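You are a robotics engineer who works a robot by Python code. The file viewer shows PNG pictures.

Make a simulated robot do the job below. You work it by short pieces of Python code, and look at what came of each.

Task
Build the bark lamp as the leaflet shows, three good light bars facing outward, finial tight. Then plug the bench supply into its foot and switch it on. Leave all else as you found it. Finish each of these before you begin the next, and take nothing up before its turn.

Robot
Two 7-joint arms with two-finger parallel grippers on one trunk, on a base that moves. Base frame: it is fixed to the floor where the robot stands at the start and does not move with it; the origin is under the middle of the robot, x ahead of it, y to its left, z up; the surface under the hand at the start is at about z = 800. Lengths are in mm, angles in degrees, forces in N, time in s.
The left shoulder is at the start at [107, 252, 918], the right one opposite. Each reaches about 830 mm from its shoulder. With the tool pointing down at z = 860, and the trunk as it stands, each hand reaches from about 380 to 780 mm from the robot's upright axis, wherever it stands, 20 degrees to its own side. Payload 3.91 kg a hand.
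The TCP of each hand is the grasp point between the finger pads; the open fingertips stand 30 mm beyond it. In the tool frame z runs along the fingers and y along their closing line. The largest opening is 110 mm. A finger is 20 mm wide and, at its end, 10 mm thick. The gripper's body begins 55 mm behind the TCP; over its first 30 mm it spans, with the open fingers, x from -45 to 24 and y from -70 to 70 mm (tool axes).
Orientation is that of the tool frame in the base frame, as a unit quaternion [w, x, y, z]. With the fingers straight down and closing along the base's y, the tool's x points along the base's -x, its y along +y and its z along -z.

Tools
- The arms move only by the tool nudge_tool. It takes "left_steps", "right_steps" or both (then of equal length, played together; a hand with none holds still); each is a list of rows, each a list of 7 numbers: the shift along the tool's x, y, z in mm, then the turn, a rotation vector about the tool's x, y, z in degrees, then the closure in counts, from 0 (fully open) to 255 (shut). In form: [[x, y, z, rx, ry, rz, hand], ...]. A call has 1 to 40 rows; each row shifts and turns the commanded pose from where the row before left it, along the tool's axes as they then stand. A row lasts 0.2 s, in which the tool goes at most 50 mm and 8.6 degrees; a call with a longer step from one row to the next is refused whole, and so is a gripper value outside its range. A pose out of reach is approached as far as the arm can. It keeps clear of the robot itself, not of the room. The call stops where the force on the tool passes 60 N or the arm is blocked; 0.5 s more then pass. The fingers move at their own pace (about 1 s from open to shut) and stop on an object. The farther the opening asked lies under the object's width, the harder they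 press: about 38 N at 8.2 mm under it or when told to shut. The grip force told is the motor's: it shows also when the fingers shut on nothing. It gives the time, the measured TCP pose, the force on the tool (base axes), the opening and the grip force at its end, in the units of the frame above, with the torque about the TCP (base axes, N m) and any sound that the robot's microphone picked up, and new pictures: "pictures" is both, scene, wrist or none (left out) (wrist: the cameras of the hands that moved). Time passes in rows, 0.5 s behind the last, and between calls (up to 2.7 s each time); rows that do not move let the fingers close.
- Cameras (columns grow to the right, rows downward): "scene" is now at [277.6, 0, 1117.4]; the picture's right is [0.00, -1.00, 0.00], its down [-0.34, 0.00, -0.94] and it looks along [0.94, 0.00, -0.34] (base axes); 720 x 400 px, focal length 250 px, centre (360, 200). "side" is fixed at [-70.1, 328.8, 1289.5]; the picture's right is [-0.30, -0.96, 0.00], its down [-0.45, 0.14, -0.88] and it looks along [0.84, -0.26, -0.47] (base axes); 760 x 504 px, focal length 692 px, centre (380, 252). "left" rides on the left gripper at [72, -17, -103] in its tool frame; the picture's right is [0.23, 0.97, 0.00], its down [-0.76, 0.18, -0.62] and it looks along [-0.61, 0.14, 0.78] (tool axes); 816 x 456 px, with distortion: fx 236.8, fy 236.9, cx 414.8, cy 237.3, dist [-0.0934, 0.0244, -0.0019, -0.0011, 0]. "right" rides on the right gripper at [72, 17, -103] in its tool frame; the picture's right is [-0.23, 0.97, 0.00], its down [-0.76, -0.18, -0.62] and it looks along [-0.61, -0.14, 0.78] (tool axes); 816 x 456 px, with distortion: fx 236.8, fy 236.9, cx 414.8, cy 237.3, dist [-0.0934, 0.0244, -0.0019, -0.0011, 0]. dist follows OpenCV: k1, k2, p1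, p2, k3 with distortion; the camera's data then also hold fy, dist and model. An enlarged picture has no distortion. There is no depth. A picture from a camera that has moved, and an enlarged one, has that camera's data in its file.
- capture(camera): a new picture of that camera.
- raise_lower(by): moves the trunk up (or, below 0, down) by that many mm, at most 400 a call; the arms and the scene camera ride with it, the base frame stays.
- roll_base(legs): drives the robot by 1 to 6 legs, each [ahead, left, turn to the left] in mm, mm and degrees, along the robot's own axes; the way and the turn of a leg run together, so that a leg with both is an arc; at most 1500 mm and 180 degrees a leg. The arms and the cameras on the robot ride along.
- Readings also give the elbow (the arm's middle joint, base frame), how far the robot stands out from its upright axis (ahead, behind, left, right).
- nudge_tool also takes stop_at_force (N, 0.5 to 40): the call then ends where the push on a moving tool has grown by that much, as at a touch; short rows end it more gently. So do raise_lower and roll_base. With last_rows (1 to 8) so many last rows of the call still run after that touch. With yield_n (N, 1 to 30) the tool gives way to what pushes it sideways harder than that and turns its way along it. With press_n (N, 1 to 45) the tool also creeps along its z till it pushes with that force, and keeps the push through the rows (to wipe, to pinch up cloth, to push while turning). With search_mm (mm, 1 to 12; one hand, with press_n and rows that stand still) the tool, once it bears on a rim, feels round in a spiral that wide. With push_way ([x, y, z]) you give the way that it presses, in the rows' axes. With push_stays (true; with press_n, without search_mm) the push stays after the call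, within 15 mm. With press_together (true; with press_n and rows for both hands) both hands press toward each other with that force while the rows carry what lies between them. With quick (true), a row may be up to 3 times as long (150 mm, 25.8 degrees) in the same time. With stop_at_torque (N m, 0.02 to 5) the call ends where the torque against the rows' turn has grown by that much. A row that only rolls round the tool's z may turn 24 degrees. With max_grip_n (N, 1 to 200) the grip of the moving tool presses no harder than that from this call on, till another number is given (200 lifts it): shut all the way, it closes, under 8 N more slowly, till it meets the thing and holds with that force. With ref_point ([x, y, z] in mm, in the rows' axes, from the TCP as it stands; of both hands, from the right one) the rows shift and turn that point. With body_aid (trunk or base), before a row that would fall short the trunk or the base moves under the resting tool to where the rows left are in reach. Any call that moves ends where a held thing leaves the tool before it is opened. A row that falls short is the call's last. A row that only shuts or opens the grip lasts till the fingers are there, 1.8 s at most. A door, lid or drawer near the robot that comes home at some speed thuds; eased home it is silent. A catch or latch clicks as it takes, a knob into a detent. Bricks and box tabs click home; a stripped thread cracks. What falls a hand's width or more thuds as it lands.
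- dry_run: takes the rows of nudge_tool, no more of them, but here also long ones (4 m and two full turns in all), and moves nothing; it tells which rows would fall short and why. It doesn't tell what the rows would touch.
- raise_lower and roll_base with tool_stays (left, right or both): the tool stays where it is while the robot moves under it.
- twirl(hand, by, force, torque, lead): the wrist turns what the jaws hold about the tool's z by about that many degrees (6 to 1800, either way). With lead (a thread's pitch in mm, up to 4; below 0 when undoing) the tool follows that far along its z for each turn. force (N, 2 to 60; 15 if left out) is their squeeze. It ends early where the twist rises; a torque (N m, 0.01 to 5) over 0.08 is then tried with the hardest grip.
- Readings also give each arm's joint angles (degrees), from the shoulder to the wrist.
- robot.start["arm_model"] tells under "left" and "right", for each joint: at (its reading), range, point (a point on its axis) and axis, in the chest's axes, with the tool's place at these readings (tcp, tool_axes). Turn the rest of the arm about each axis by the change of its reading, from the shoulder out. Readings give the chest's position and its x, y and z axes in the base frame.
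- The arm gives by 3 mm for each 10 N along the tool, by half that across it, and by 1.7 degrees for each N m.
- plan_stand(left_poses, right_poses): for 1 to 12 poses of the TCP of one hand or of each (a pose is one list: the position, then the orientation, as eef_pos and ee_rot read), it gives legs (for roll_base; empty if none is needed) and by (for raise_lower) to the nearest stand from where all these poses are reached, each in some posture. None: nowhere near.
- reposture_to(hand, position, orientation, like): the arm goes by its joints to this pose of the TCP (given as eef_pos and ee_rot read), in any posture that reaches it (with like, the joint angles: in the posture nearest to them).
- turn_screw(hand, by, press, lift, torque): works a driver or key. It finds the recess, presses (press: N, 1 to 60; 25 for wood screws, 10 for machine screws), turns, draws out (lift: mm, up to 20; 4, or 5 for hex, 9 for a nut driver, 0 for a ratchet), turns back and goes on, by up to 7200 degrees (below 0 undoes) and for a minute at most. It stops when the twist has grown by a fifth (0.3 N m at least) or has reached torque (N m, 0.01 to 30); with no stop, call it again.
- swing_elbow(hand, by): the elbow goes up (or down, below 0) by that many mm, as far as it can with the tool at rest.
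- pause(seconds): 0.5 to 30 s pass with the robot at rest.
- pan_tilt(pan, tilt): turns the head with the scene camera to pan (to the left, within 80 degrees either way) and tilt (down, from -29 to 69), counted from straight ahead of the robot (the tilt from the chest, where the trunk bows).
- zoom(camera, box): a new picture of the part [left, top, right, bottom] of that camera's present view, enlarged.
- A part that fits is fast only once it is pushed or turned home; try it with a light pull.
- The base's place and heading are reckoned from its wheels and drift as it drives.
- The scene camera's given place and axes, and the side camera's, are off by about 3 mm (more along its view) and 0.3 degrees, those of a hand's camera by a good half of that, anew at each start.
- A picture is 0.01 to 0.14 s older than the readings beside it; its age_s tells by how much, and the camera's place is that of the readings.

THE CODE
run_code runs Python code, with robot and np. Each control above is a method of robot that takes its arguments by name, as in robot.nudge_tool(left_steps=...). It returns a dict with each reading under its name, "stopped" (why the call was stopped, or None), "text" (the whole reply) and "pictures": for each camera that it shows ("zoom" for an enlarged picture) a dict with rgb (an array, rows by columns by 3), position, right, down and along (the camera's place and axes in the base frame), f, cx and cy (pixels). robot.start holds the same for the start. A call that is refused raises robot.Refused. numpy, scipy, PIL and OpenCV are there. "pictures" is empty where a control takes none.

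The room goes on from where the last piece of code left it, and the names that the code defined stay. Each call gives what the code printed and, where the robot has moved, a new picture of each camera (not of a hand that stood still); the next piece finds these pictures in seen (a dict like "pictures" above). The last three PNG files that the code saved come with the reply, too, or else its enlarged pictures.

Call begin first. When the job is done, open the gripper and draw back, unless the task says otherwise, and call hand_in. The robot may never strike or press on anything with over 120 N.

Request:
begin()

```text
The code runs in /workdir/runs/start0.
t: 0.0
left_eef_pos: [510.4, 175.7, 980.0]
left_ee_rot: [0.0, 0.0, 1.0, 0.0]
left_wrist_force: [-0.1, 0.0, -0.3]
left_torque: [-0.01, 0.01, 0.02]
left_width: 110.0
left_gripper_force: 0.1
left_joint angles: [151.2, 34.3, -74.4, 93.8, 111.0, -115.2, 66.6]
left_elbow: [374.4, 415.8, 1032.3]
right_eef_pos: [407.5, -141.5, 1058.6]
right_ee_rot: [0.001, 0.0, 1.0, 0.001]
right_wrist_force: [-1.1, 0.0, 0.6]
right_torque: [-0.01, 0.0, -0.01]
right_width: 110.3
right_gripper_force: 0.1
right_joint angles: [2.4, 146.7, 84.2, 99.3, -42.6, 104.8, -109.7]
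right_elbow: [290.9, -408.1, 1148.7]
trunk travel left (down, up): [-179.0, 335.0]
robot x, y, heading: [3.3, 1.8, -0.3]
stands out: [559.0, 324.0, 490.0, 477.0]
chest position: [92.7, -0.5, 931.0]
chest axes: [[0.7636, 0.0, -0.6457], [0.0, 1.0, 0.0], [0.6457, 0.0, 0.7636]]
head pan, tilt: [0.0, 20.1]
at 0 s; pictures: scene, right, left, side
```

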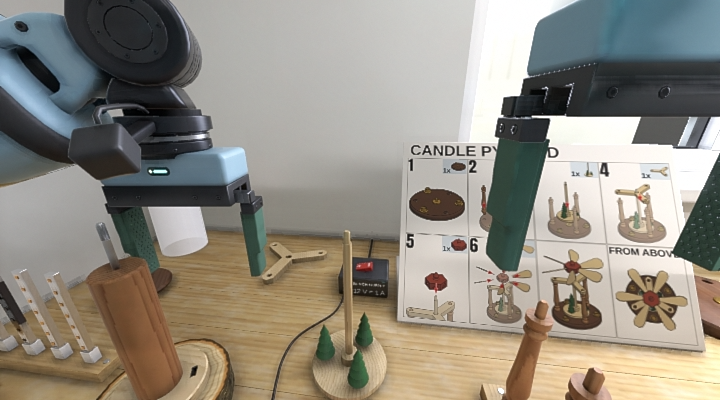

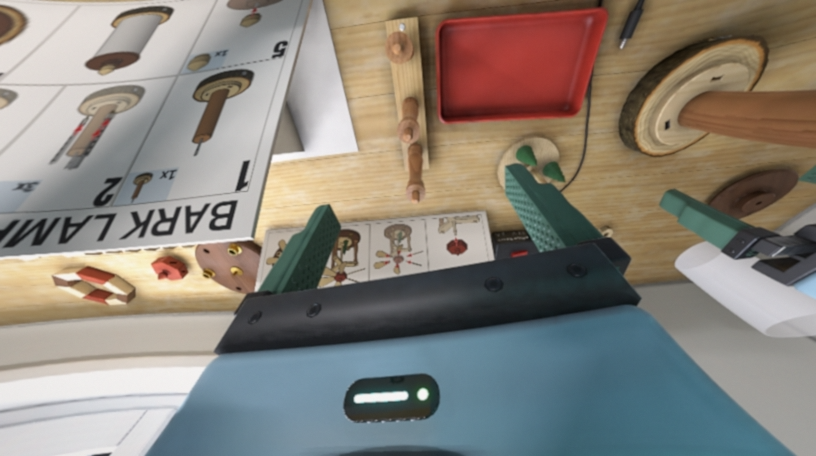

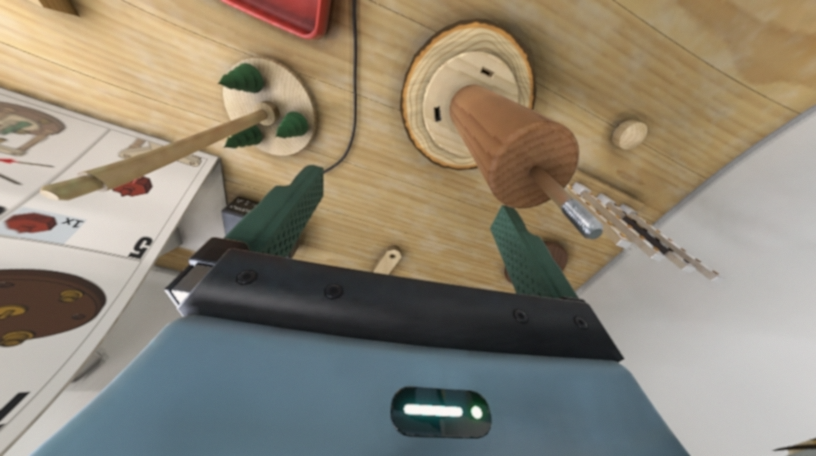

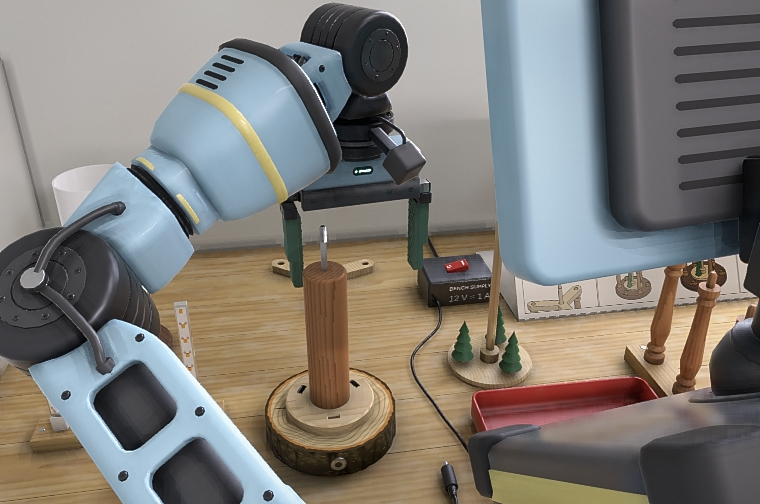

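```python
from PIL import Image
import cv2, json
def save(img,name): Image.fromarray(np.asarray(img).astype(np.uint8)).save(name)
print(robot.start.keys())
print(robot.start['arm_model'])
r=robot.zoom(camera='right',box=[0,0,330,260])
save(np.rot90(r['pictures']['zoom']['rgb'],2),'z1.png')
print({k:v for k,v in r['pictures']['zoom'].items() if k!='rgb'})
print({k:v for k,v in robot.start['pictures']['right'].items() if k!='rgb'})
```

```text
dict_keys(['stopped', 'text', 't', 'left_eef_pos', 'left_ee_rot', 'left_wrist_force', 'left_torque', 'left_width', 'left_gripper_force', 'left_joint angles', 'left_elbow', 'right_eef_pos', 'right_ee_rot', 'right_wrist_force', 'right_torque', 'right_width', 'right_gripper_force', 'right_joint angles', 'right_elbow', 'trunk travel left (down, up)', 'robot x, y, heading', 'stands out', 'chest position', 'chest axes', 'head pan, tilt', 'pictures', 'arm_model'])
{'left': {'at': [151.22, 34.33, -74.4, 93.79, 111.03, -115.17, 66.65], 'range': [[-66.0, 170.0], [-23.0, 147.0], [-147.0, 147.0], [2.0, 144.0], [-164.0, 164.0], [-115.0, 115.0], [-172.0, 172.0]], 'point': [[20.0, 182.0, 0.0], [20.0, 252.0, 0.0], [59.7, 308.3, 72.3], [153.1, 415.8, 259.0], [165.0, 349.5, 336.6], [164.9, 175.9, 452.8], [200.4, 175.9, 410.8]], 'axis': [[0.0, -1.0, 0.0], [-0.8765, 0.0, 0.4814], [-0.3976, -0.564, -0.7238], [0.9172, -0.2221, -0.3307], [0.0006, 0.8309, -0.5564], [-0.7011, -0.3964, -0.5928], [-0.6457, 0.0, 0.7636]], 'slides': [False, False, False, False, False, False, False], 'tcp': [287.5, 175.9, 307.7], 'tool_axes': [[-0.7636, 0.0, -0.6457], [0.0, 1.0, 0.0], [0.6457, 0.0, -0.7636]]}, 'right': {'at': [2.44, 146.68, 84.17, 99.35, -42.62, 104.84, -109.72], 'range': [[-66.0, 170.0], [-23.0, 147.0], [-147.0, 147.0], [2.0, 144.0], [-164.0, 164.0], [-115.0, 115.0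], [-172.0, 172.0]], 'point': [[20.0, -182.0, 0.0], [20.0, -252.0, 0.0], [16.4, -306.8, 83.4], [10.5, -409.9, 294.4], [18.0, -332.7, 361.8], [35.3, -142.7, 446.9], [70.9, -142.6, 404.9]], 'axis': [[0.0, -1.0, 0.0], [-0.9991, 0.0, -0.0426], [-0.0356, -0.5492, 0.8349], [-0.9963, 0.0849, 0.0134], [0.083, 0.9095, 0.4073], [-0.718, 0.338, -0.6085], [0.6468, 0.0009, -0.7627]], 'slides': [False, False, False, False, False, False, False], 'tcp': [158.2, -142.5, 302.0], 'tool_axes': [[-0.7627, 0.0007, -0.6468], [-0.0001, 1.0, 0.0011], [0.6468, 0.0009, -0.7627]]}}
{'position': array([ 335.5, -127.2, 1162.8]), 'right': array([0.2286, 0.9735, 0.0014]), 'down': array([ 0.761 , -0.1796,  0.6234]), 'along': array([ 0.6072, -0.1414, -0.7819]), 'f': 381.0, 'cx': 794.4, 'cy': 411.9, 'age_s': 0.044}
{'position': array([ 335.5, -127.2, 1162.8]), 'right': array([0.2286, 0.9735, 0.0014]), 'down': array([ 0.761 , -0.1796,  0.6234]), 'along': array([ 0.6072, -0.1414, -0.7819]), 'f': 236.8, 'cx': 414.8, 'cy': 237.3, 'fy': 236.9, 'dist': array([-0.0934,  0.0244, -0.0019, -0.0011,  0.    ]), 'model': 'radial', 'age_s': 0.044}
at 0 s; pictures: z1.png
```

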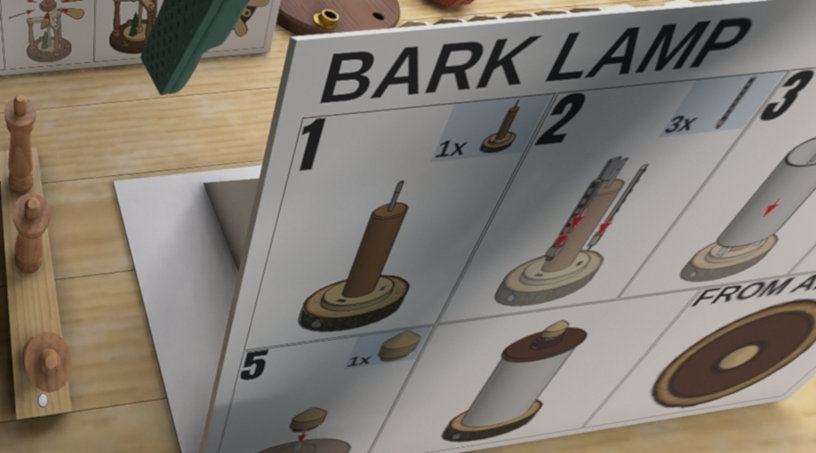

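```python
r=robot.pan_tilt(pan=-60,tilt=35)
print(r['text'])
save(r['pictures']['scene']['rgb'],'s1.png')
```

```text
t: 1.7
left_eef_pos: [510.4, 175.7, 980.0]
left_ee_rot: [0.0, 0.0, 1.0, 0.0]
left_wrist_force: [0.2, -0.3, 0.8]
left_torque: [-0.01, 0.0, 0.02]
left_width: 110.0
left_gripper_force: 0.0
left_joint angles: [151.2, 34.3, -74.4, 93.8, 111.0, -115.2, 66.6]
left_elbow: [374.4, 415.8, 1032.3]
right_eef_pos: [407.5, -141.5, 1058.6]
right_ee_rot: [0.001, 0.0, 1.0, 0.001]
right_wrist_force: [0.3, -0.7, 0.5]
right_torque: [-0.03, 0.0, -0.01]
right_width: 110.3
right_gripper_force: 0.1
right_joint angles: [2.4, 146.7, 84.2, 99.3, -42.6, 104.8, -109.7]
right_elbow: [290.9, -408.1, 1148.7]
trunk travel left (down, up): [-179.0, 335.0]
robot x, y, heading: [3.3, 1.8, -0.3]
stands out: [559.0, 324.0, 490.0, 477.0]
chest position: [92.7, -0.5, 931.0]
chest axes: [[0.7636, 0.0, -0.6457], [0.0, 1.0, 0.0], [0.6457, 0.0, 0.7636]]
head pan, tilt: [-60.1, 35.0]
at 2 s; pictures: scene, side, s1.png
```

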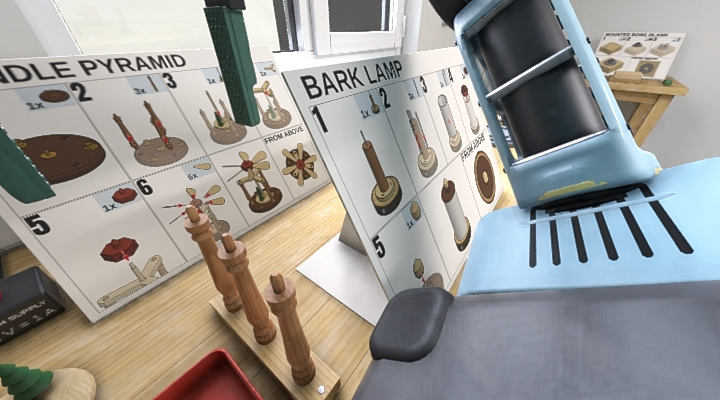

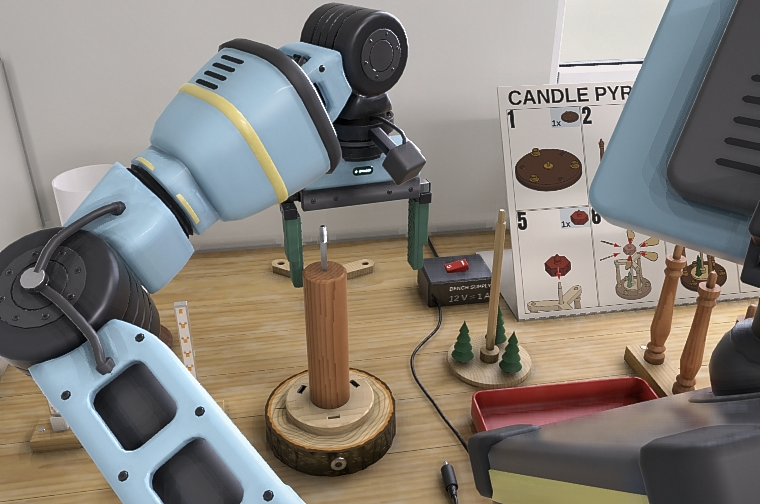

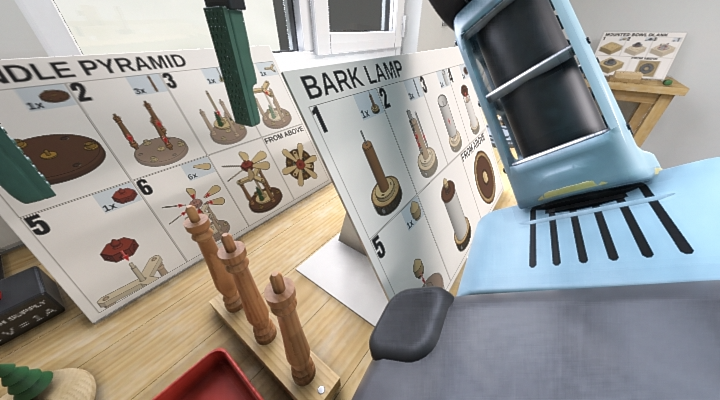

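```python
from scipy.spatial.transform import Rotation as Rot
np.set_printoptions(precision=2,suppress=True)
def ray(p,u,v):
    if 'dist' in p and p.get('dist') is not None:
        K=np.array([[p['f'],0,p['cx']],[0,p.get('fy',p['f']),p['cy']],[0,0,1.]])
        x,y=cv2.undistortPointsIter(np.array([[[u,v]]],float),K,np.array(p['dist'],float),None,None,(3,100,1e-9))[0,0]
    else:
        x=(u-p['cx'])/p['f']; y=(v-p['cy'])/p.get('fy',p['f'])
    d=x*np.array(p['right'])+y*np.array(p['down'])+np.array(p['along'])
    return np.array(p['position'],float),d/np.linalg.norm(d)
def onz(p,u,v,z):
    o,d=ray(p,u,v); return o+d*(z-o[2])/d[2]
def proj(p,P):
    P=np.atleast_2d(np.array(P,float))-np.array(p['position'])
    c=np.stack([P@np.array(p['right']),P@np.array(p['down']),P@np.array(p['along'])],1)
    K=np.array([[p['f'],0,p['cx']],[0,p.get('fy',p['f']),p['cy']],[0,0,1.]])
    D=np.array(p['dist'],float) if p.get('dist') is not None else np.zeros(5)
    uv,_=cv2.projectPoints(c,np.zeros(3),np.zeros(3),K,D)
    return uv[:,0,:].squeeze()
def tri(*obs):
    A=np.zeros((3,3));b=np.zeros(3);rs=[]
    for p,u,v in obs:
        o,d=ray(p,u,v);M=np.eye(3)-np.outer(d,d);A+=M;b+=M@o;rs.append((o,M))
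    X=np.linalg.solve(A,b)
    return X,[round(float(np.linalg.norm(M@(X-o))),2) for o,M in rs]
def zoom(cam,box,name=None,rot=0):
    r=robot.zoom(camera=cam,box=[int(b) for b in box]); p=r['pictures']['zoom']
    if name: save(np.rot90(p['rgb'],rot),name)
    return p
z=zoom('scene',[270,30,530,330],'z1.png')
print(z['rgb'].shape)
z2=zoom('scene',[380,50,510,250],'z2.png')
```

```text
(400, 720, 3)
at 2 s; pictures: z1.png, z2.png
```

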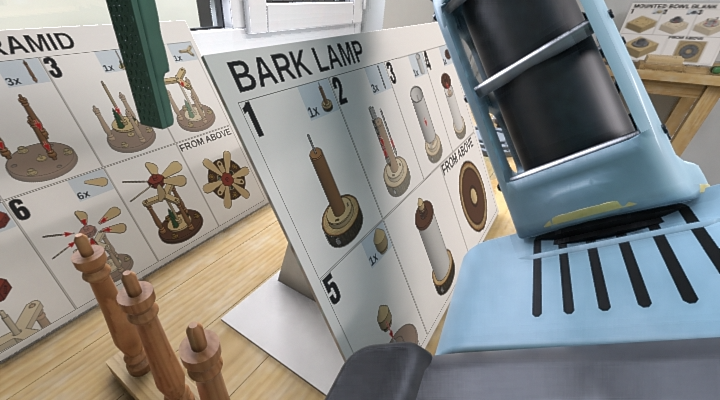

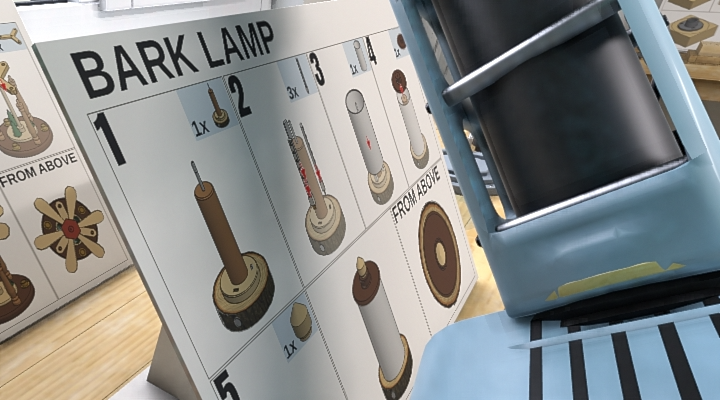

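```python
z=zoom('scene',[390,70,490,190],'z1.png')
z=zoom('right',[30,60,190,180],'z2.png',2)
r=robot.pan_tilt(pan=45,tilt=35)
```

```text
at 3 s; pictures: scene, side, z1.png, z2.png
```

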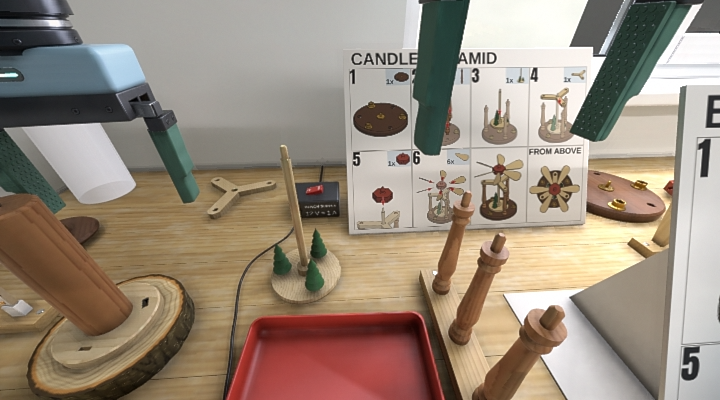

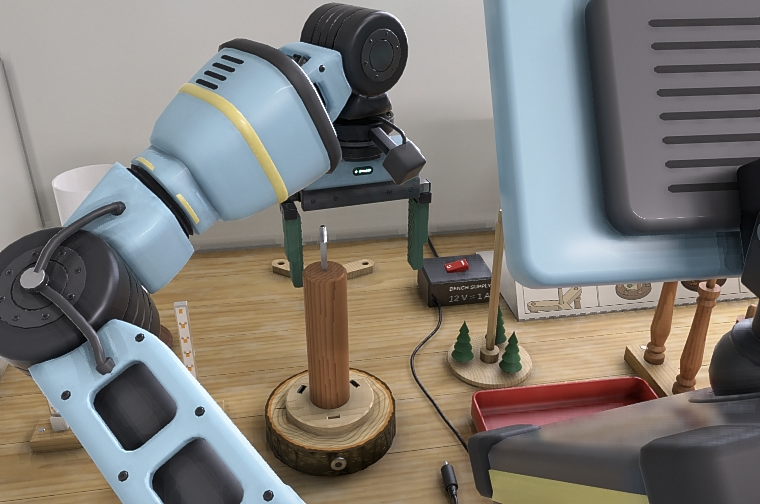

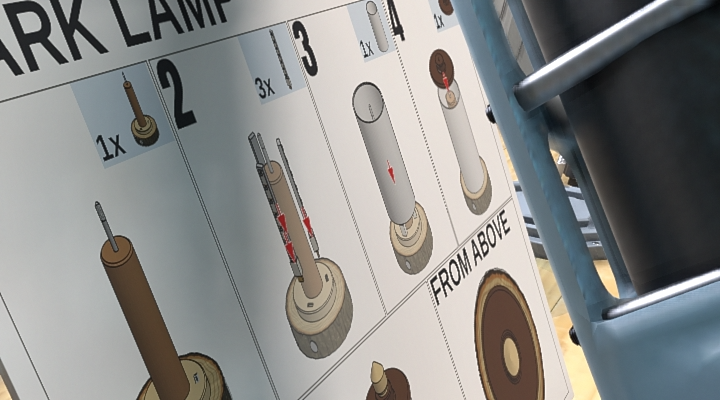

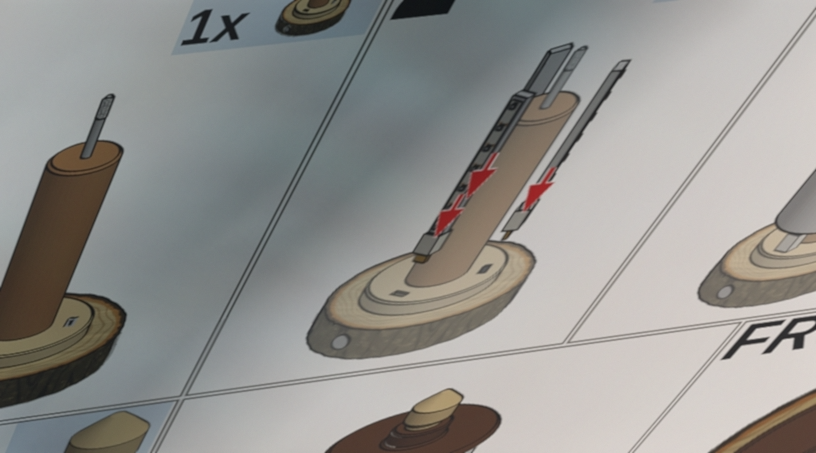

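```python
print(r['text'])
print({k:v for k,v in seen['scene'].items() if k!='rgb'})
r=robot.pan_tilt(pan=45,tilt=35)
print(r['stopped'],r['head pan, tilt'])
```

```text
t: 3.3
left_eef_pos: [510.4, 175.7, 980.0]
left_ee_rot: [0.0, 0.0, 1.0, 0.0]
left_wrist_force: [0.2, -0.6, 0.0]
left_torque: [0.04, 0.01, 0.02]
left_width: 110.0
left_gripper_force: 0.0
left_joint angles: [151.2, 34.3, -74.4, 93.8, 111.0, -115.2, 66.6]
left_elbow: [374.4, 415.8, 1032.3]
right_eef_pos: [407.5, -141.5, 1058.6]
right_ee_rot: [0.001, 0.0, 1.0, 0.001]
right_wrist_force: [-0.1, 0.9, 0.0]
right_torque: [-0.03, 0.01, 0.04]
right_width: 110.3
right_gripper_force: 0.1
right_joint angles: [2.4, 146.7, 84.2, 99.3, -42.6, 104.8, -109.7]
right_elbow: [290.9, -408.1, 1148.7]
trunk travel left (down, up): [-179.0, 335.0]
robot x, y, heading: [3.3, 1.8, -0.3]
stands out: [559.0, 324.0, 490.0, 477.0]
chest position: [92.7, -0.5, 931.0]
chest axes: [[0.7636, 0.0, -0.6457], [0.0, 1.0, 0.0], [0.6457, 0.0, 0.7636]]
head pan, tilt: [-10.9, 35.0]
cut short: leg 1
{'position': array([ 271. ,  -16.7, 1093.6]), 'right': array([-0.19, -0.98,  0.  ]), 'down': array([-0.56,  0.11, -0.82]), 'along': array([ 0.8 , -0.15, -0.57]), 'f': 249.8, 'cx': 360.0, 'cy': 200.0, 'age_s': 0.034}
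None [-10.9, 35.0]
at 4 s; pictures: scene, side
```

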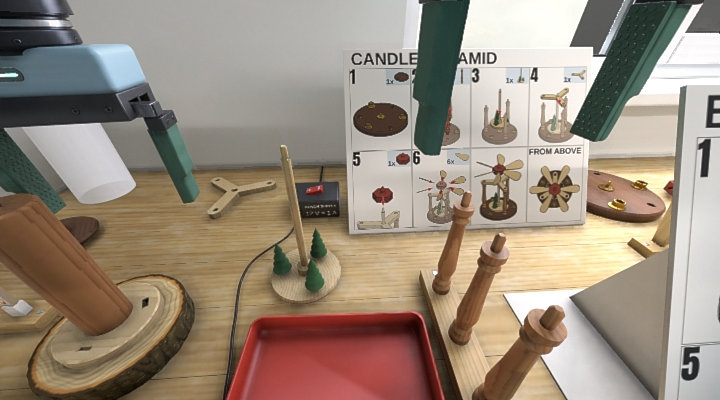

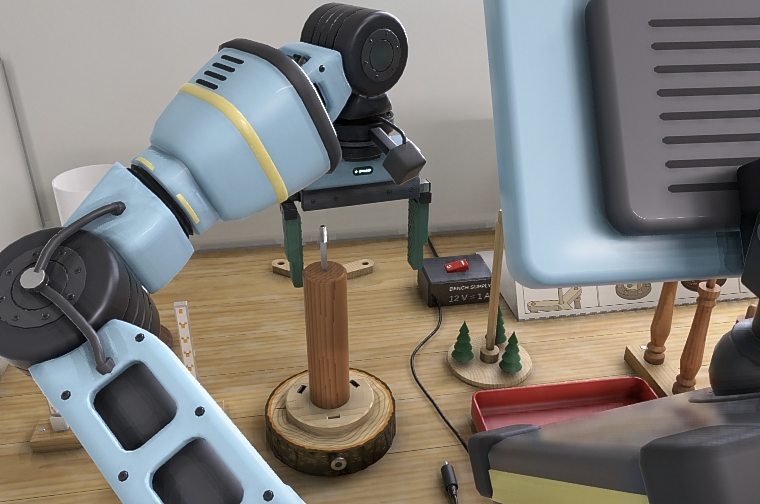

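```python
S=robot.start['pictures']
print('rod top',tri((S['side'],323,227),(S['left'],595,231),(S['scene'],100,225)))
print('core top',tri((S['side'],325,269),(S['left'],537,172),(S['scene'],117,268)))
print('pyr stick top',tri((S['side'],501,210),(S['left'],48,190),(S['scene'],347,231)))
print('finial',onz(S['left'],630,134,815))
print('plug',onz(S['side'],447,465,805),onz(S['right'],623,45,805))
print('socket',onz(S['side'],339,464,812))
print('switch',tri((S['side'],457,266),(S['scene'],364,266)))
print('tray',[onz(S['right'],u,v,815) for u,v in [(437,20),(606,10),(582,115),(440,122)]])
print('shade top',onz(S['side'],88,177,960))
print('cap',onz(S['right'],755,192,803))
for k in S: print(k,S[k]['position'])
z=zoom('left',[540,150,740,300],'z1.png')
z=zoom('side',[230,340,480,504],'z2.png')
z=zoom('side',[0,280,260,470],'z3.png')
```

```text
rod top (array([ 464.33,  216.66, 1028.72]), [1.91, 3.85, 2.23])
core top (array([464.77, 217.02, 986.01]), [2.14, 3.76, 1.93])
pyr stick top (array([517.28,  14.47, 994.59]), [1.57, 1.18, 0.56])
finial [444.64 414.26 815.  ]
plug [375.29 124.4  805.  ] [376.8  129.83 805.  ]
socket [399.91 223.35 812.  ]
switch (array([669.88,  -7.5 , 843.58]), [0.53, 0.53])
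tray [array([307.03, -93.99, 815.  ]), array([338.63,  93.61, 815.  ]), array([447.59,  86.89, 815.  ]), array([ 416.52, -110.03,  815.  ])]
shade top [834.41 440.92 960.  ]
cap [657.55 437.99 803.  ]
scene [ 277.6    0.  1117.4]
right [ 335.5 -127.2 1162.8]
left [ 438.2  159.3 1083.7]
side [ -70.1  328.8 1289.5]
at 4 s; pictures: z1.png, z2.png, z3.png
```

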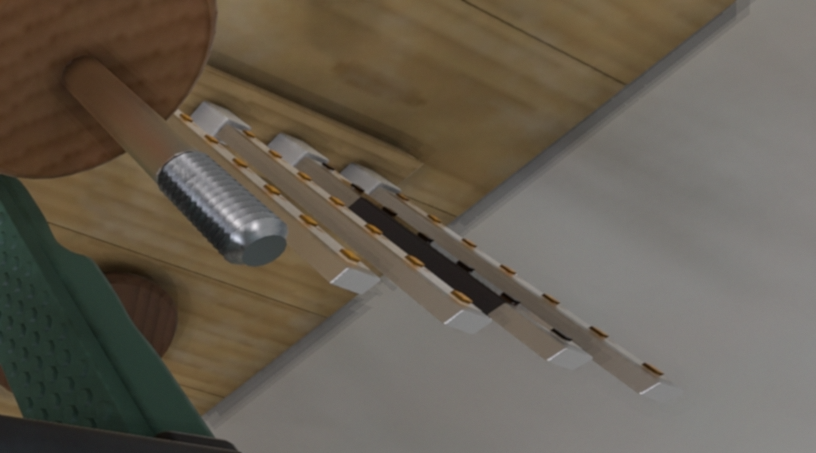

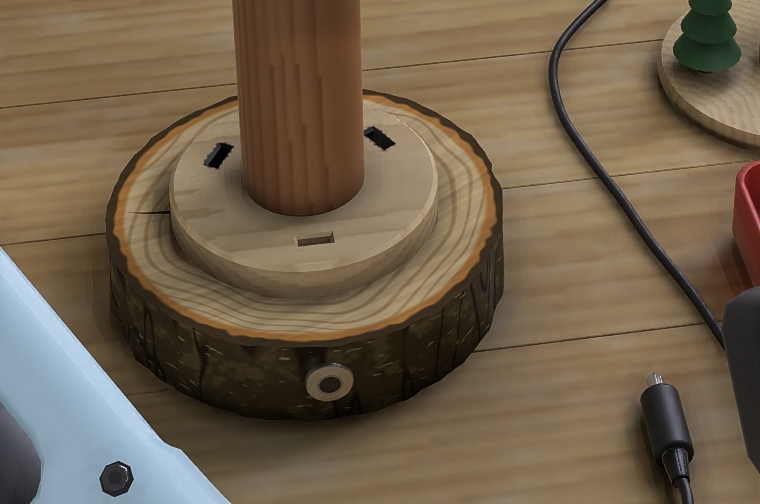

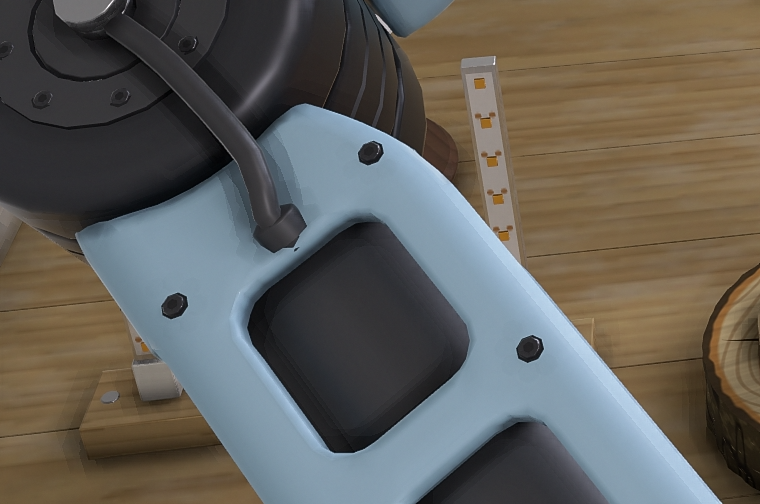

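```python
print('wall',onz(S['left'],660,215,800),onz(S['left'],810,110,800), 'back',onz(S['side'],250,250,800),onz(S['side'],460,235,800))
def show(r,keys=None):
    for k in ['t','stopped','left_eef_pos','left_ee_rot','left_wrist_force','left_torque','left_width','left_gripper_force','left_joint angles','left_elbow','right_eef_pos','right_ee_rot','right_wrist_force','right_width','right_joint angles','right_elbow']:
        if k in r: print(k,r[k])
r=robot.raise_lower(by=150)
print(r['text'])
```

```text
wall [531.08 570.64 800.  ] [385.75 598.82 800.  ] back [881.  241.5 800. ] [833.85 -84.31 800.  ]
t: 6.1
left_eef_pos: [511.1, 174.9, 1087.2]
left_ee_rot: [-0.002, 0.0, 1.0, 0.001]
left_wrist_force: [0.4, 0.1, 0.1]
left_torque: [-0.03, -0.02, 0.0]
left_width: 110.0
left_gripper_force: 0.0
left_joint angles: [146.2, 32.4, -77.3, 88.0, 109.4, -114.3, 62.0]
left_elbow: [356.2, 405.1, 1142.0]
right_eef_pos: [385.3, -142.4, 1182.8]
right_ee_rot: [0.034, 0.005, 0.999, 0.001]
right_wrist_force: [-0.7, 0.2, -0.9]
right_torque: [0.01, 0.0, 0.03]
right_width: 110.3
right_gripper_force: 0.0
right_joint angles: [-5.0, 146.8, 89.6, 98.2, -46.3, 107.6, -107.6]
right_elbow: [268.6, -410.5, 1253.4]
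right hand out of reach, approached as far as the arm can: row 1 (row 1: the arm would meet the robot's body; short by 43.0 mm and 0.0 degrees)
trunk travel left (down, up): [-286.0, 228.0]
robot x, y, heading: [3.4, 1.8, -0.3]
stands out: [561.0, 317.0, 480.0, 473.0]
chest position: [66.9, 0.8, 1036.8]
chest axes: [[0.8254, 0.0, -0.5646], [0.0, 1.0, 0.0], [0.5646, 0.0, 0.8254]]
head pan, tilt: [-10.9, 35.0]
the right hand was carried 23.0 mm aside
at 6 s; pictures: scene, right, left, side
```

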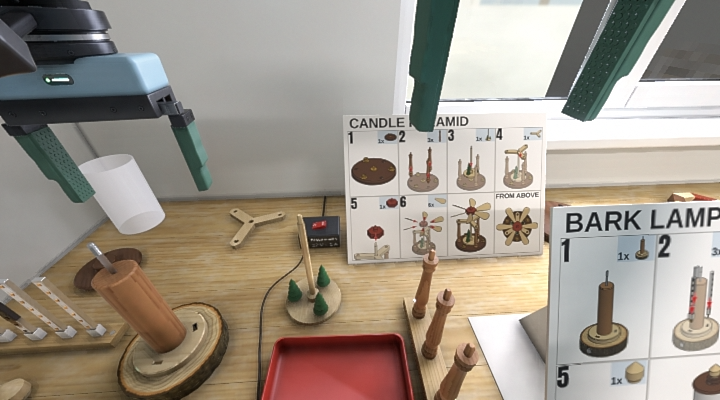

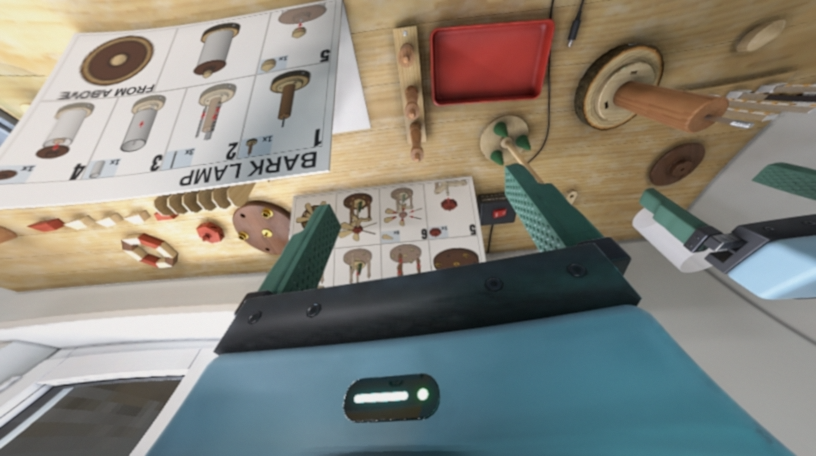

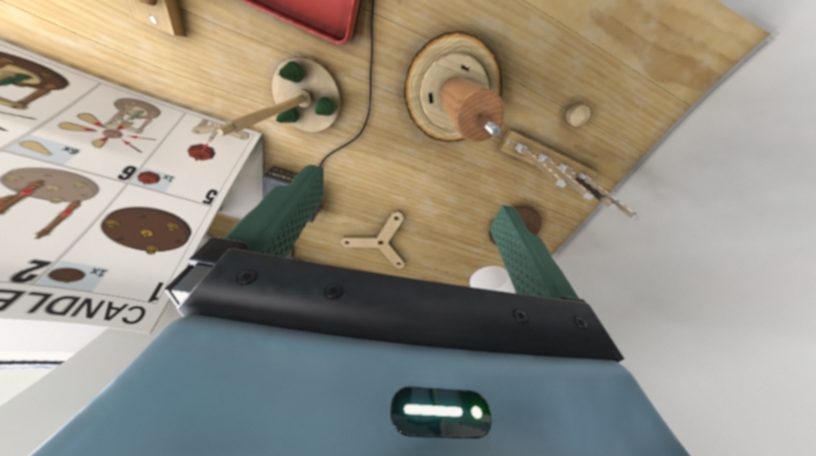

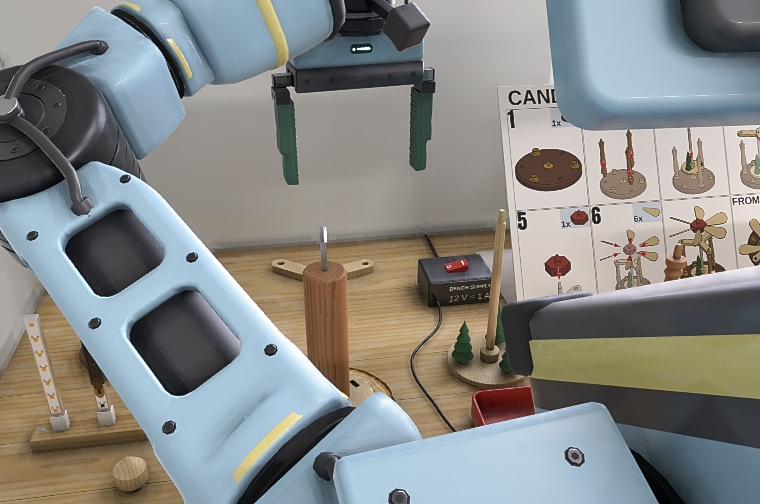

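```python
P1=dict(seen)
z=zoom('right',[0,0,340,200],'z1.png',2)
z=zoom('right',[20,60,190,180],'z2.png',2)
z=zoom('right',[180,0,340,90],'z3.png',2)
```

```text
at 6 s; pictures: z1.png, z2.png, z3.png
```

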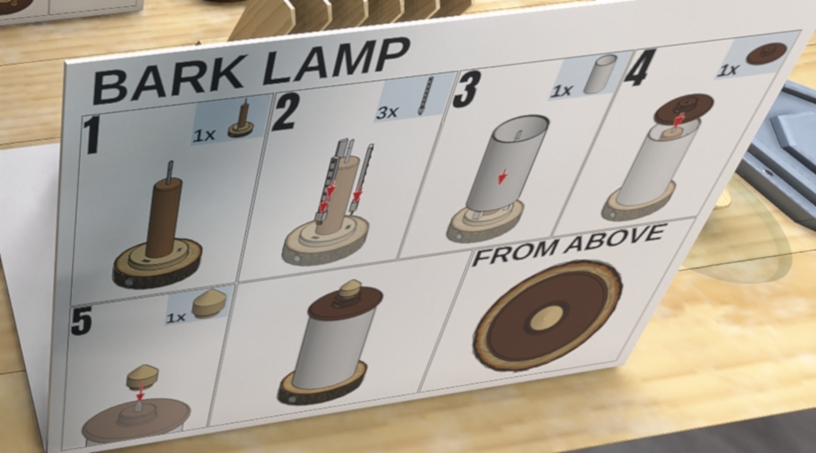

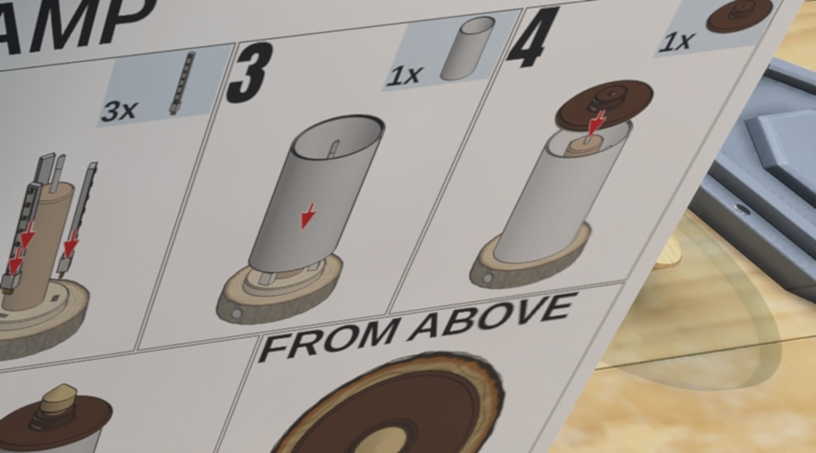

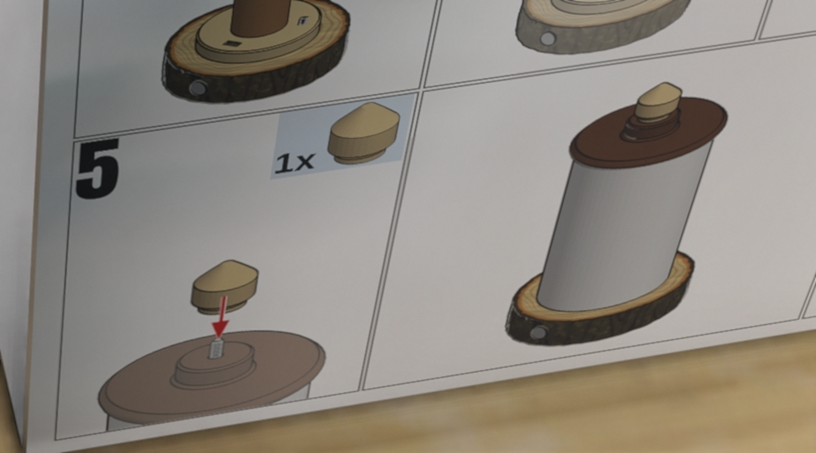

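```python
ST={'r':r}
GR={'left':0,'right':0}
def q2R(q): return Rot.from_quat([q[1],q[2],q[3],q[0]]).as_matrix()
def R2q(R):
    x,y,z,w=Rot.from_matrix(R).as_quat(); return [float(w),float(x),float(y),float(z)]
def pose(h):
    r=ST['r']; return np.array(r[h+'_eef_pos'],float),q2R(r[h+'_ee_rot'])
R0=np.diag([-1.,1,-1])
def Rz(a): return Rot.from_euler('z',a,degrees=True).as_matrix()
def Ry(a): return Rot.from_euler('y',a,degrees=True).as_matrix()
def Rx(a): return Rot.from_euler('x',a,degrees=True).as_matrix()
def down(yaw=0,pitch=0): return Rz(yaw)@Ry(-pitch)@R0   # pitch>0: fingers lean forward
def cnt(w): return float(np.clip(round(255*(1-w/110.)),0,255))
def mkrows(p0,Ra,wps,g,mm=25,deg=6):
    rows=[];p=np.array(p0,float);R=Ra.copy()
    for (p1,R1) in wps:
        p1=np.array(p1,float); R1=R if R1 is None else R1
        rv=Rot.from_matrix(R.T@R1).as_rotvec(degrees=True)
        n=max(1,int(np.ceil(max(np.linalg.norm(p1-p)/mm,np.linalg.norm(rv)/deg))))
        d=(p1-p)/n; dR=Rot.from_rotvec(rv/n,degrees=True).as_matrix()
        for i in range(n):
            rows.append([float(x) for x in R.T@d]+[float(x) for x in rv/n]+[g]); R=R@dR
        p=p1
    return rows
def upd(r):
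    if 'left_eef_pos' in r or 'right_eef_pos' in r:
        d=dict(ST['r']); d.update(r); ST['r']=d
    return r
def extra(r):
    known=('t:','left_','right_','trunk travel','robot x','stands out','chest ','head pan')
    return [l for l in r['text'].split('\n') if not l.startswith(known)]
def brief(r,h):
    p,R=pose(h)
    print(h,'t',r['t'],'pos',p,'z-axis',np.round(R[:,2],3),'yaw',round(float(np.degrees(np.arctan2(-R[0,1],R[1,1]))),1),'F',r[h+'_wrist_force'],'T',r[h+'_torque'],'w',r[h+'_width'],'gf',r[h+'_gripper_force'])
    print('   q',r[h+'_joint angles'],'elbow',r[h+'_elbow'],'stopped',r['stopped'],extra(r))
def go(h,wps,g=None,mm=25,deg=6,dry=False,quiet=False,tail=0,**kw):
    if g is not None and not dry: GR[h]=g
    p,R=pose(h); gg=GR[h] if g is None else g
    rows=mkrows(p,R,wps,gg,mm,deg)+[[0,0,0,0,0,0,gg]]*tail
    if dry:
        r=robot.dry_run(**{h+'_steps':rows}); print(r['text']); return r
    for i in range(0,len(rows),40):
        r=upd(robot.nudge_tool(**{h+'_steps':rows[i:i+40]},**kw))
        if r['stopped']: break
    if not quiet: brief(r,h)
    return r
AM=robot.start['arm_model']
def fk(h,q,r=None):
    r=r or ST['r']; m=AM[h]; T=np.eye(4); pts=[];axs=[]
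    for i in range(7):
        a=np.array(m['axis'][i]);a/=np.linalg.norm(a);p=np.array(m['point'][i])
        pts.append((T@np.r_[p,1])[:3]); axs.append(T[:3,:3]@a)
        Ri=Rot.from_rotvec(a*np.radians(q[i]-m['at'][i])).as_matrix()
        Ti=np.eye(4);Ti[:3,:3]=Ri;Ti[:3,3]=p-Ri@p;T=T@Ti
    C=np.array(r['chest axes']).T; c=np.array(r['chest position'])
    tcp=(T@np.r_[m['tcp'],1])[:3]; Rt=T[:3,:3]@np.array(m['tool_axes']).T
    return c+C@tcp, C@Rt, np.array([c+C@p for p in pts])
for h in ['left','right']:
    a,b,c=fk(h,ST['r'][h+'_joint angles']); print(a,pose(h)[0]); print(b); print(c)
x=go('right',[([480,-260,1200],down(0))],dry=True); print(x.keys())
```

```text
[ 510.85  176.35 1086.62] [ 511.1  174.9 1087.2]
[[-1. -0. -0.]
 [-0.  1.  0.]
 [ 0.  0. -1.]]
[[  83.41  182.8  1025.51]
 [  83.41  252.8  1025.51]
 [ 161.69  306.29 1056.88]
 [ 356.35  406.39 1141.9 ]
 [ 421.78  344.32 1191.14]
 [ 511.72  176.24 1276.59]
 [ 511.48  176.27 1221.59]]
[ 385.08 -142.54 1183.83] [ 385.3 -142.4 1182.8]
[[-1.    0.01  0.07]
 [ 0.01  1.    0.  ]
 [-0.07  0.   -1.  ]]
[[  83.41 -181.2  1025.51]
 [  83.41 -251.2  1025.51]
 [ 136.4  -305.83 1090.16]
 [ 270.69 -408.35 1253.39]
 [ 314.83 -331.93 1306.03]
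 [ 371.92 -142.6  1373.38]
 [ 375.72 -142.54 1318.45]]
every row is in reach
dict_keys(['stopped', 'text', 'every row is in reach', 'pictures'])
at 6 s; pictures: scene, side
```

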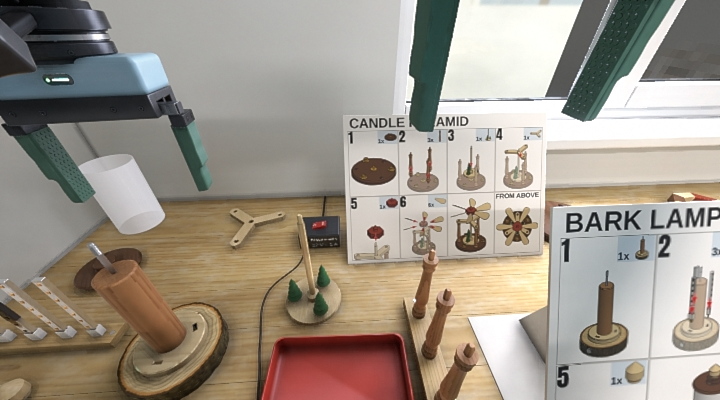

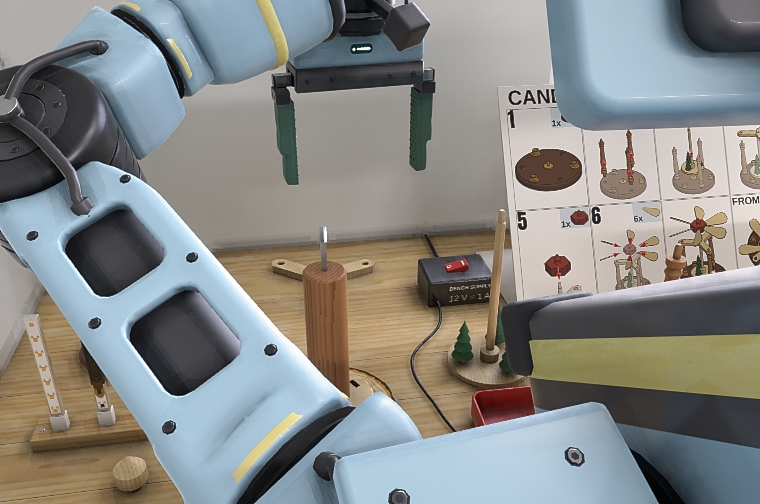

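```python
go('right',[([490,-260,1200],down(0))])
r=upd(robot.raise_lower(by=130)); print(r['text'])
r=upd(robot.pan_tilt(pan=45,tilt=42)); print(r['head pan, tilt'],extra(r))
```

```text
right t 8.1 pos [ 489.3 -261.3 1200.8] z-axis [-0.01  0.01 -1.  ] yaw 0.2 F [-0.2, 0.0, 0.2] T [-0.01, -0.03, 0.0] w 110.3 gf 0.1
   q [-4.4, 144.6, 73.4, 74.0, -52.8, 114.8, -139.4] elbow [269.8, -419.9, 1247.1] stopped None ["right joints allow a turn about the tool's z of: [310.0, -30.0]"]
t: 10.2
left_eef_pos: [511.5, 177.6, 1215.8]
left_ee_rot: [-0.002, 0.0, 1.0, 0.001]
left_wrist_force: [-0.7, -0.1, 0.5]
left_torque: [0.0, 0.02, -0.02]
left_width: 110.0
left_gripper_force: 0.1
left_joint angles: [136.0, 30.0, -77.1, 81.9, 106.2, -115.1, 57.7]
left_elbow: [340.0, 394.8, 1266.9]
right_eef_pos: [467.2, -260.8, 1361.7]
right_ee_rot: [0.034, -0.002, 0.999, 0.0]
right_wrist_force: [0.6, -0.8, 0.5]
right_torque: [0.03, 0.02, -0.02]
right_width: 110.3
right_gripper_force: 0.1
right_joint angles: [-10.1, 146.8, 72.4, 69.9, -53.7, 115.1, -141.9]
right_elbow: [236.0, -408.9, 1391.9]
trunk travel left (down, up): [-416.0, 98.0]
robot x, y, heading: [3.4, 1.8, -0.3]
stands out: [564.0, 284.0, 468.0, 486.0]
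chest position: [41.8, -0.3, 1162.6]
chest axes: [[0.9055, 0.0, -0.4243], [0.0, 1.0, 0.0], [0.4243, 0.0, 0.9055]]
head pan, tilt: [-10.9, 35.0]
the right hand was carried 23.0 mm aside
[45.0, 41.9] []
at 12 s; pictures: scene, right, left, side
```

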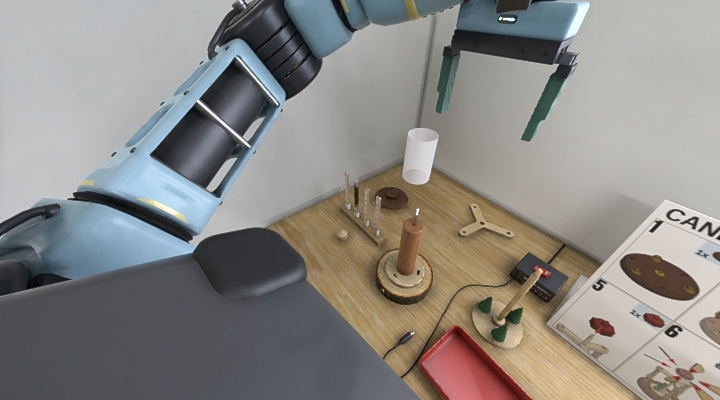

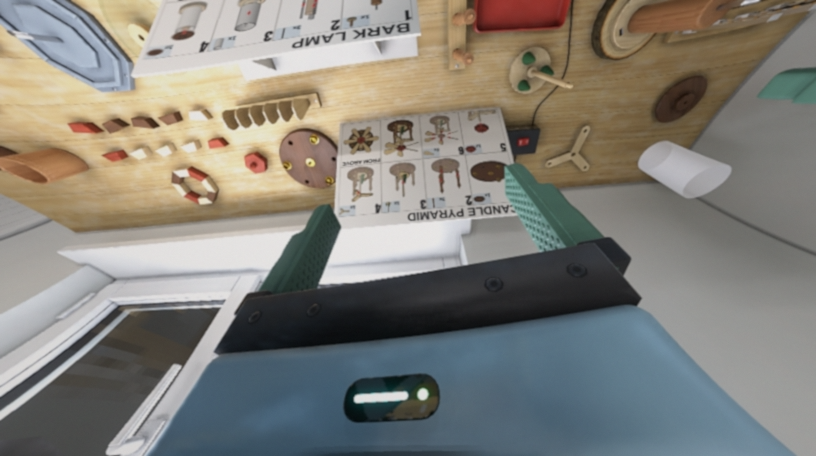

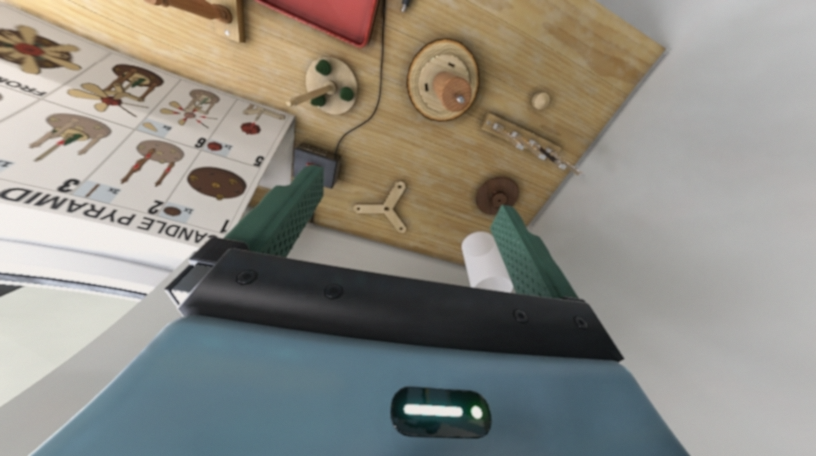

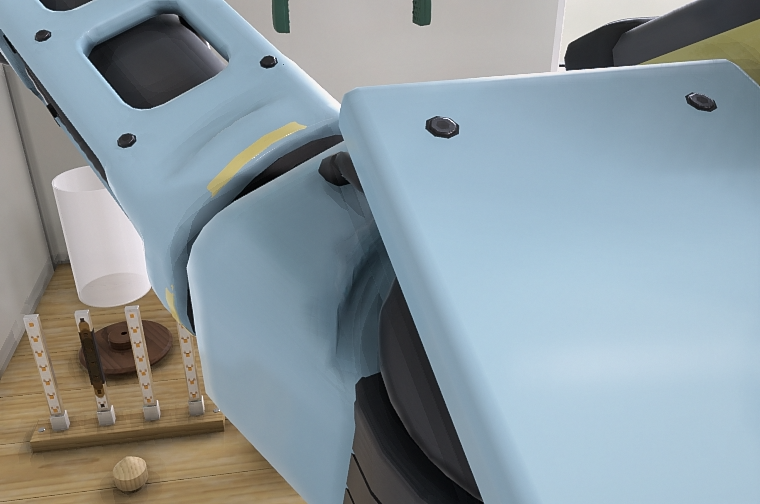

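```python
P2=dict(seen)
zs=zoom('side',[10,290,240,460],'z1.png')
zc=zoom('scene',[320,160,440,250],'z2.png')
zl=zoom('left',[470,80,600,190],'z3.png')
```

```text
at 12 s; pictures: z1.png, z2.png, z3.png
```

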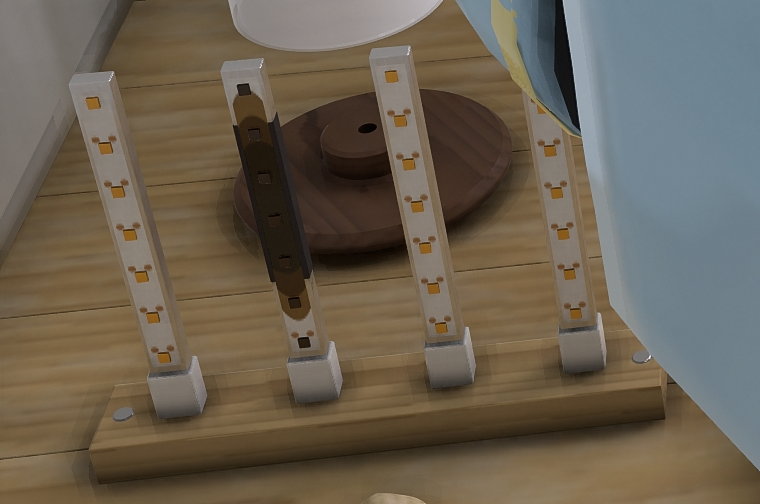

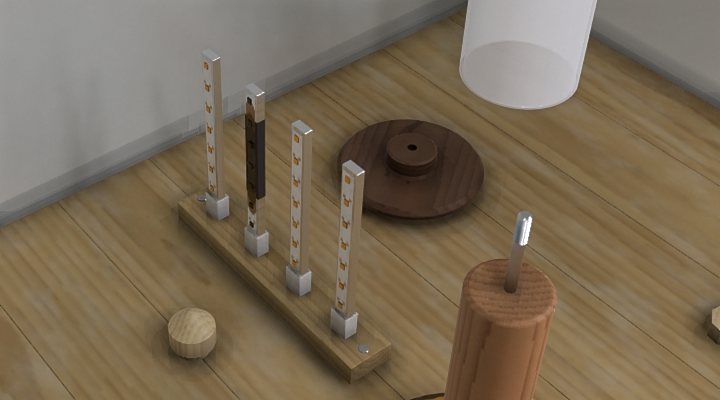

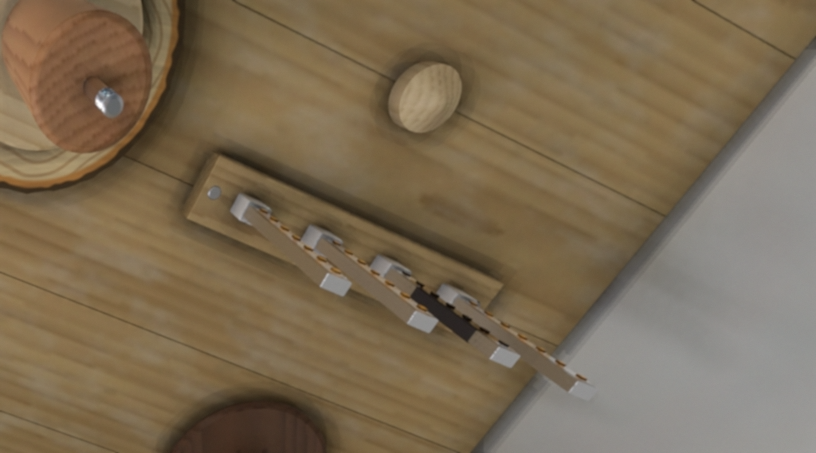

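```python
print('A top',tri((zs,92,77),(zc,211,54),(zl,583,389)))
print('B top',tri((zs,243,65),(zc,255,89),(zl,504,356)))
print('C top',tri((zs,390,52),(zc,302,127),(zl,422,320)))
print('D top',tri((zc,353,167),(zl,335,284)))
print('rod top',tri((zc,524,215),(zl,110,103)))
print('rack screw R',tri((zs,641,357),(zc,363,349),(zl,214,192)))
print('rack screw L',tri((zs,123,414),(zc,202,198)))
print('cap hole',tri((zs,368,128),(zc,412,147)))
print('finial top',tri((zc,192,322),(zl,432,98)))
print('shade bottom',onz(zc,520,74,800),onz(zc,460,70,800),onz(zc,579,76,800))
print('wall',onz(zl,480,452,800),onz(zl,812,45,800), onz(zc,5,226,800),onz(zc,460,15,800))
print('shade top',tri((P2['scene'],423,135),(P2['right'],707,181)))
print('shade bot',tri((P2['scene'],416,176),(P2['right'],655,160)))
```

```text
A top (array([528.46, 475.46, 945.21]), [0.62, 2.65, 3.23])
B top (array([523.31, 432.14, 944.54]), [0.79, 2.47, 3.22])
C top (array([517.49, 388.64, 944.43]), [0.68, 2.42, 3.01])
D top (array([513.46, 347.21, 941.97]), [2.19, 2.19])
rod top (array([ 465.14,  216.22, 1026.74]), [1.12, 1.12])
rack screw R (array([509.87, 326.38, 811.47]), [0.75, 2.38, 2.65])
rack screw L (array([532.17, 493.9 , 810.59]), [1.47, 1.47])
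cap hole (array([664.53, 415.9 , 823.9 ]), [1.03, 1.03])
finial top (array([445.9 , 410.79, 818.72]), [2.59, 2.59])
shade bottom [818.68 428.04 800.  ] [788.76 465.65 800.  ] [850.05 392.85 800.  ]
wall [616.6  568.17 800.  ] [382.37 593.9  800.  ] [422.96 576.12 800.  ] [852.35 514.91 800.  ]
shade top (array([811.85, 428.24, 969.86]), [4.24, 4.24])
shade bot (array([831.49, 438.03, 799.33]), [6.79, 6.79])
at 12 s; pictures: none, as the robot has not moved
```

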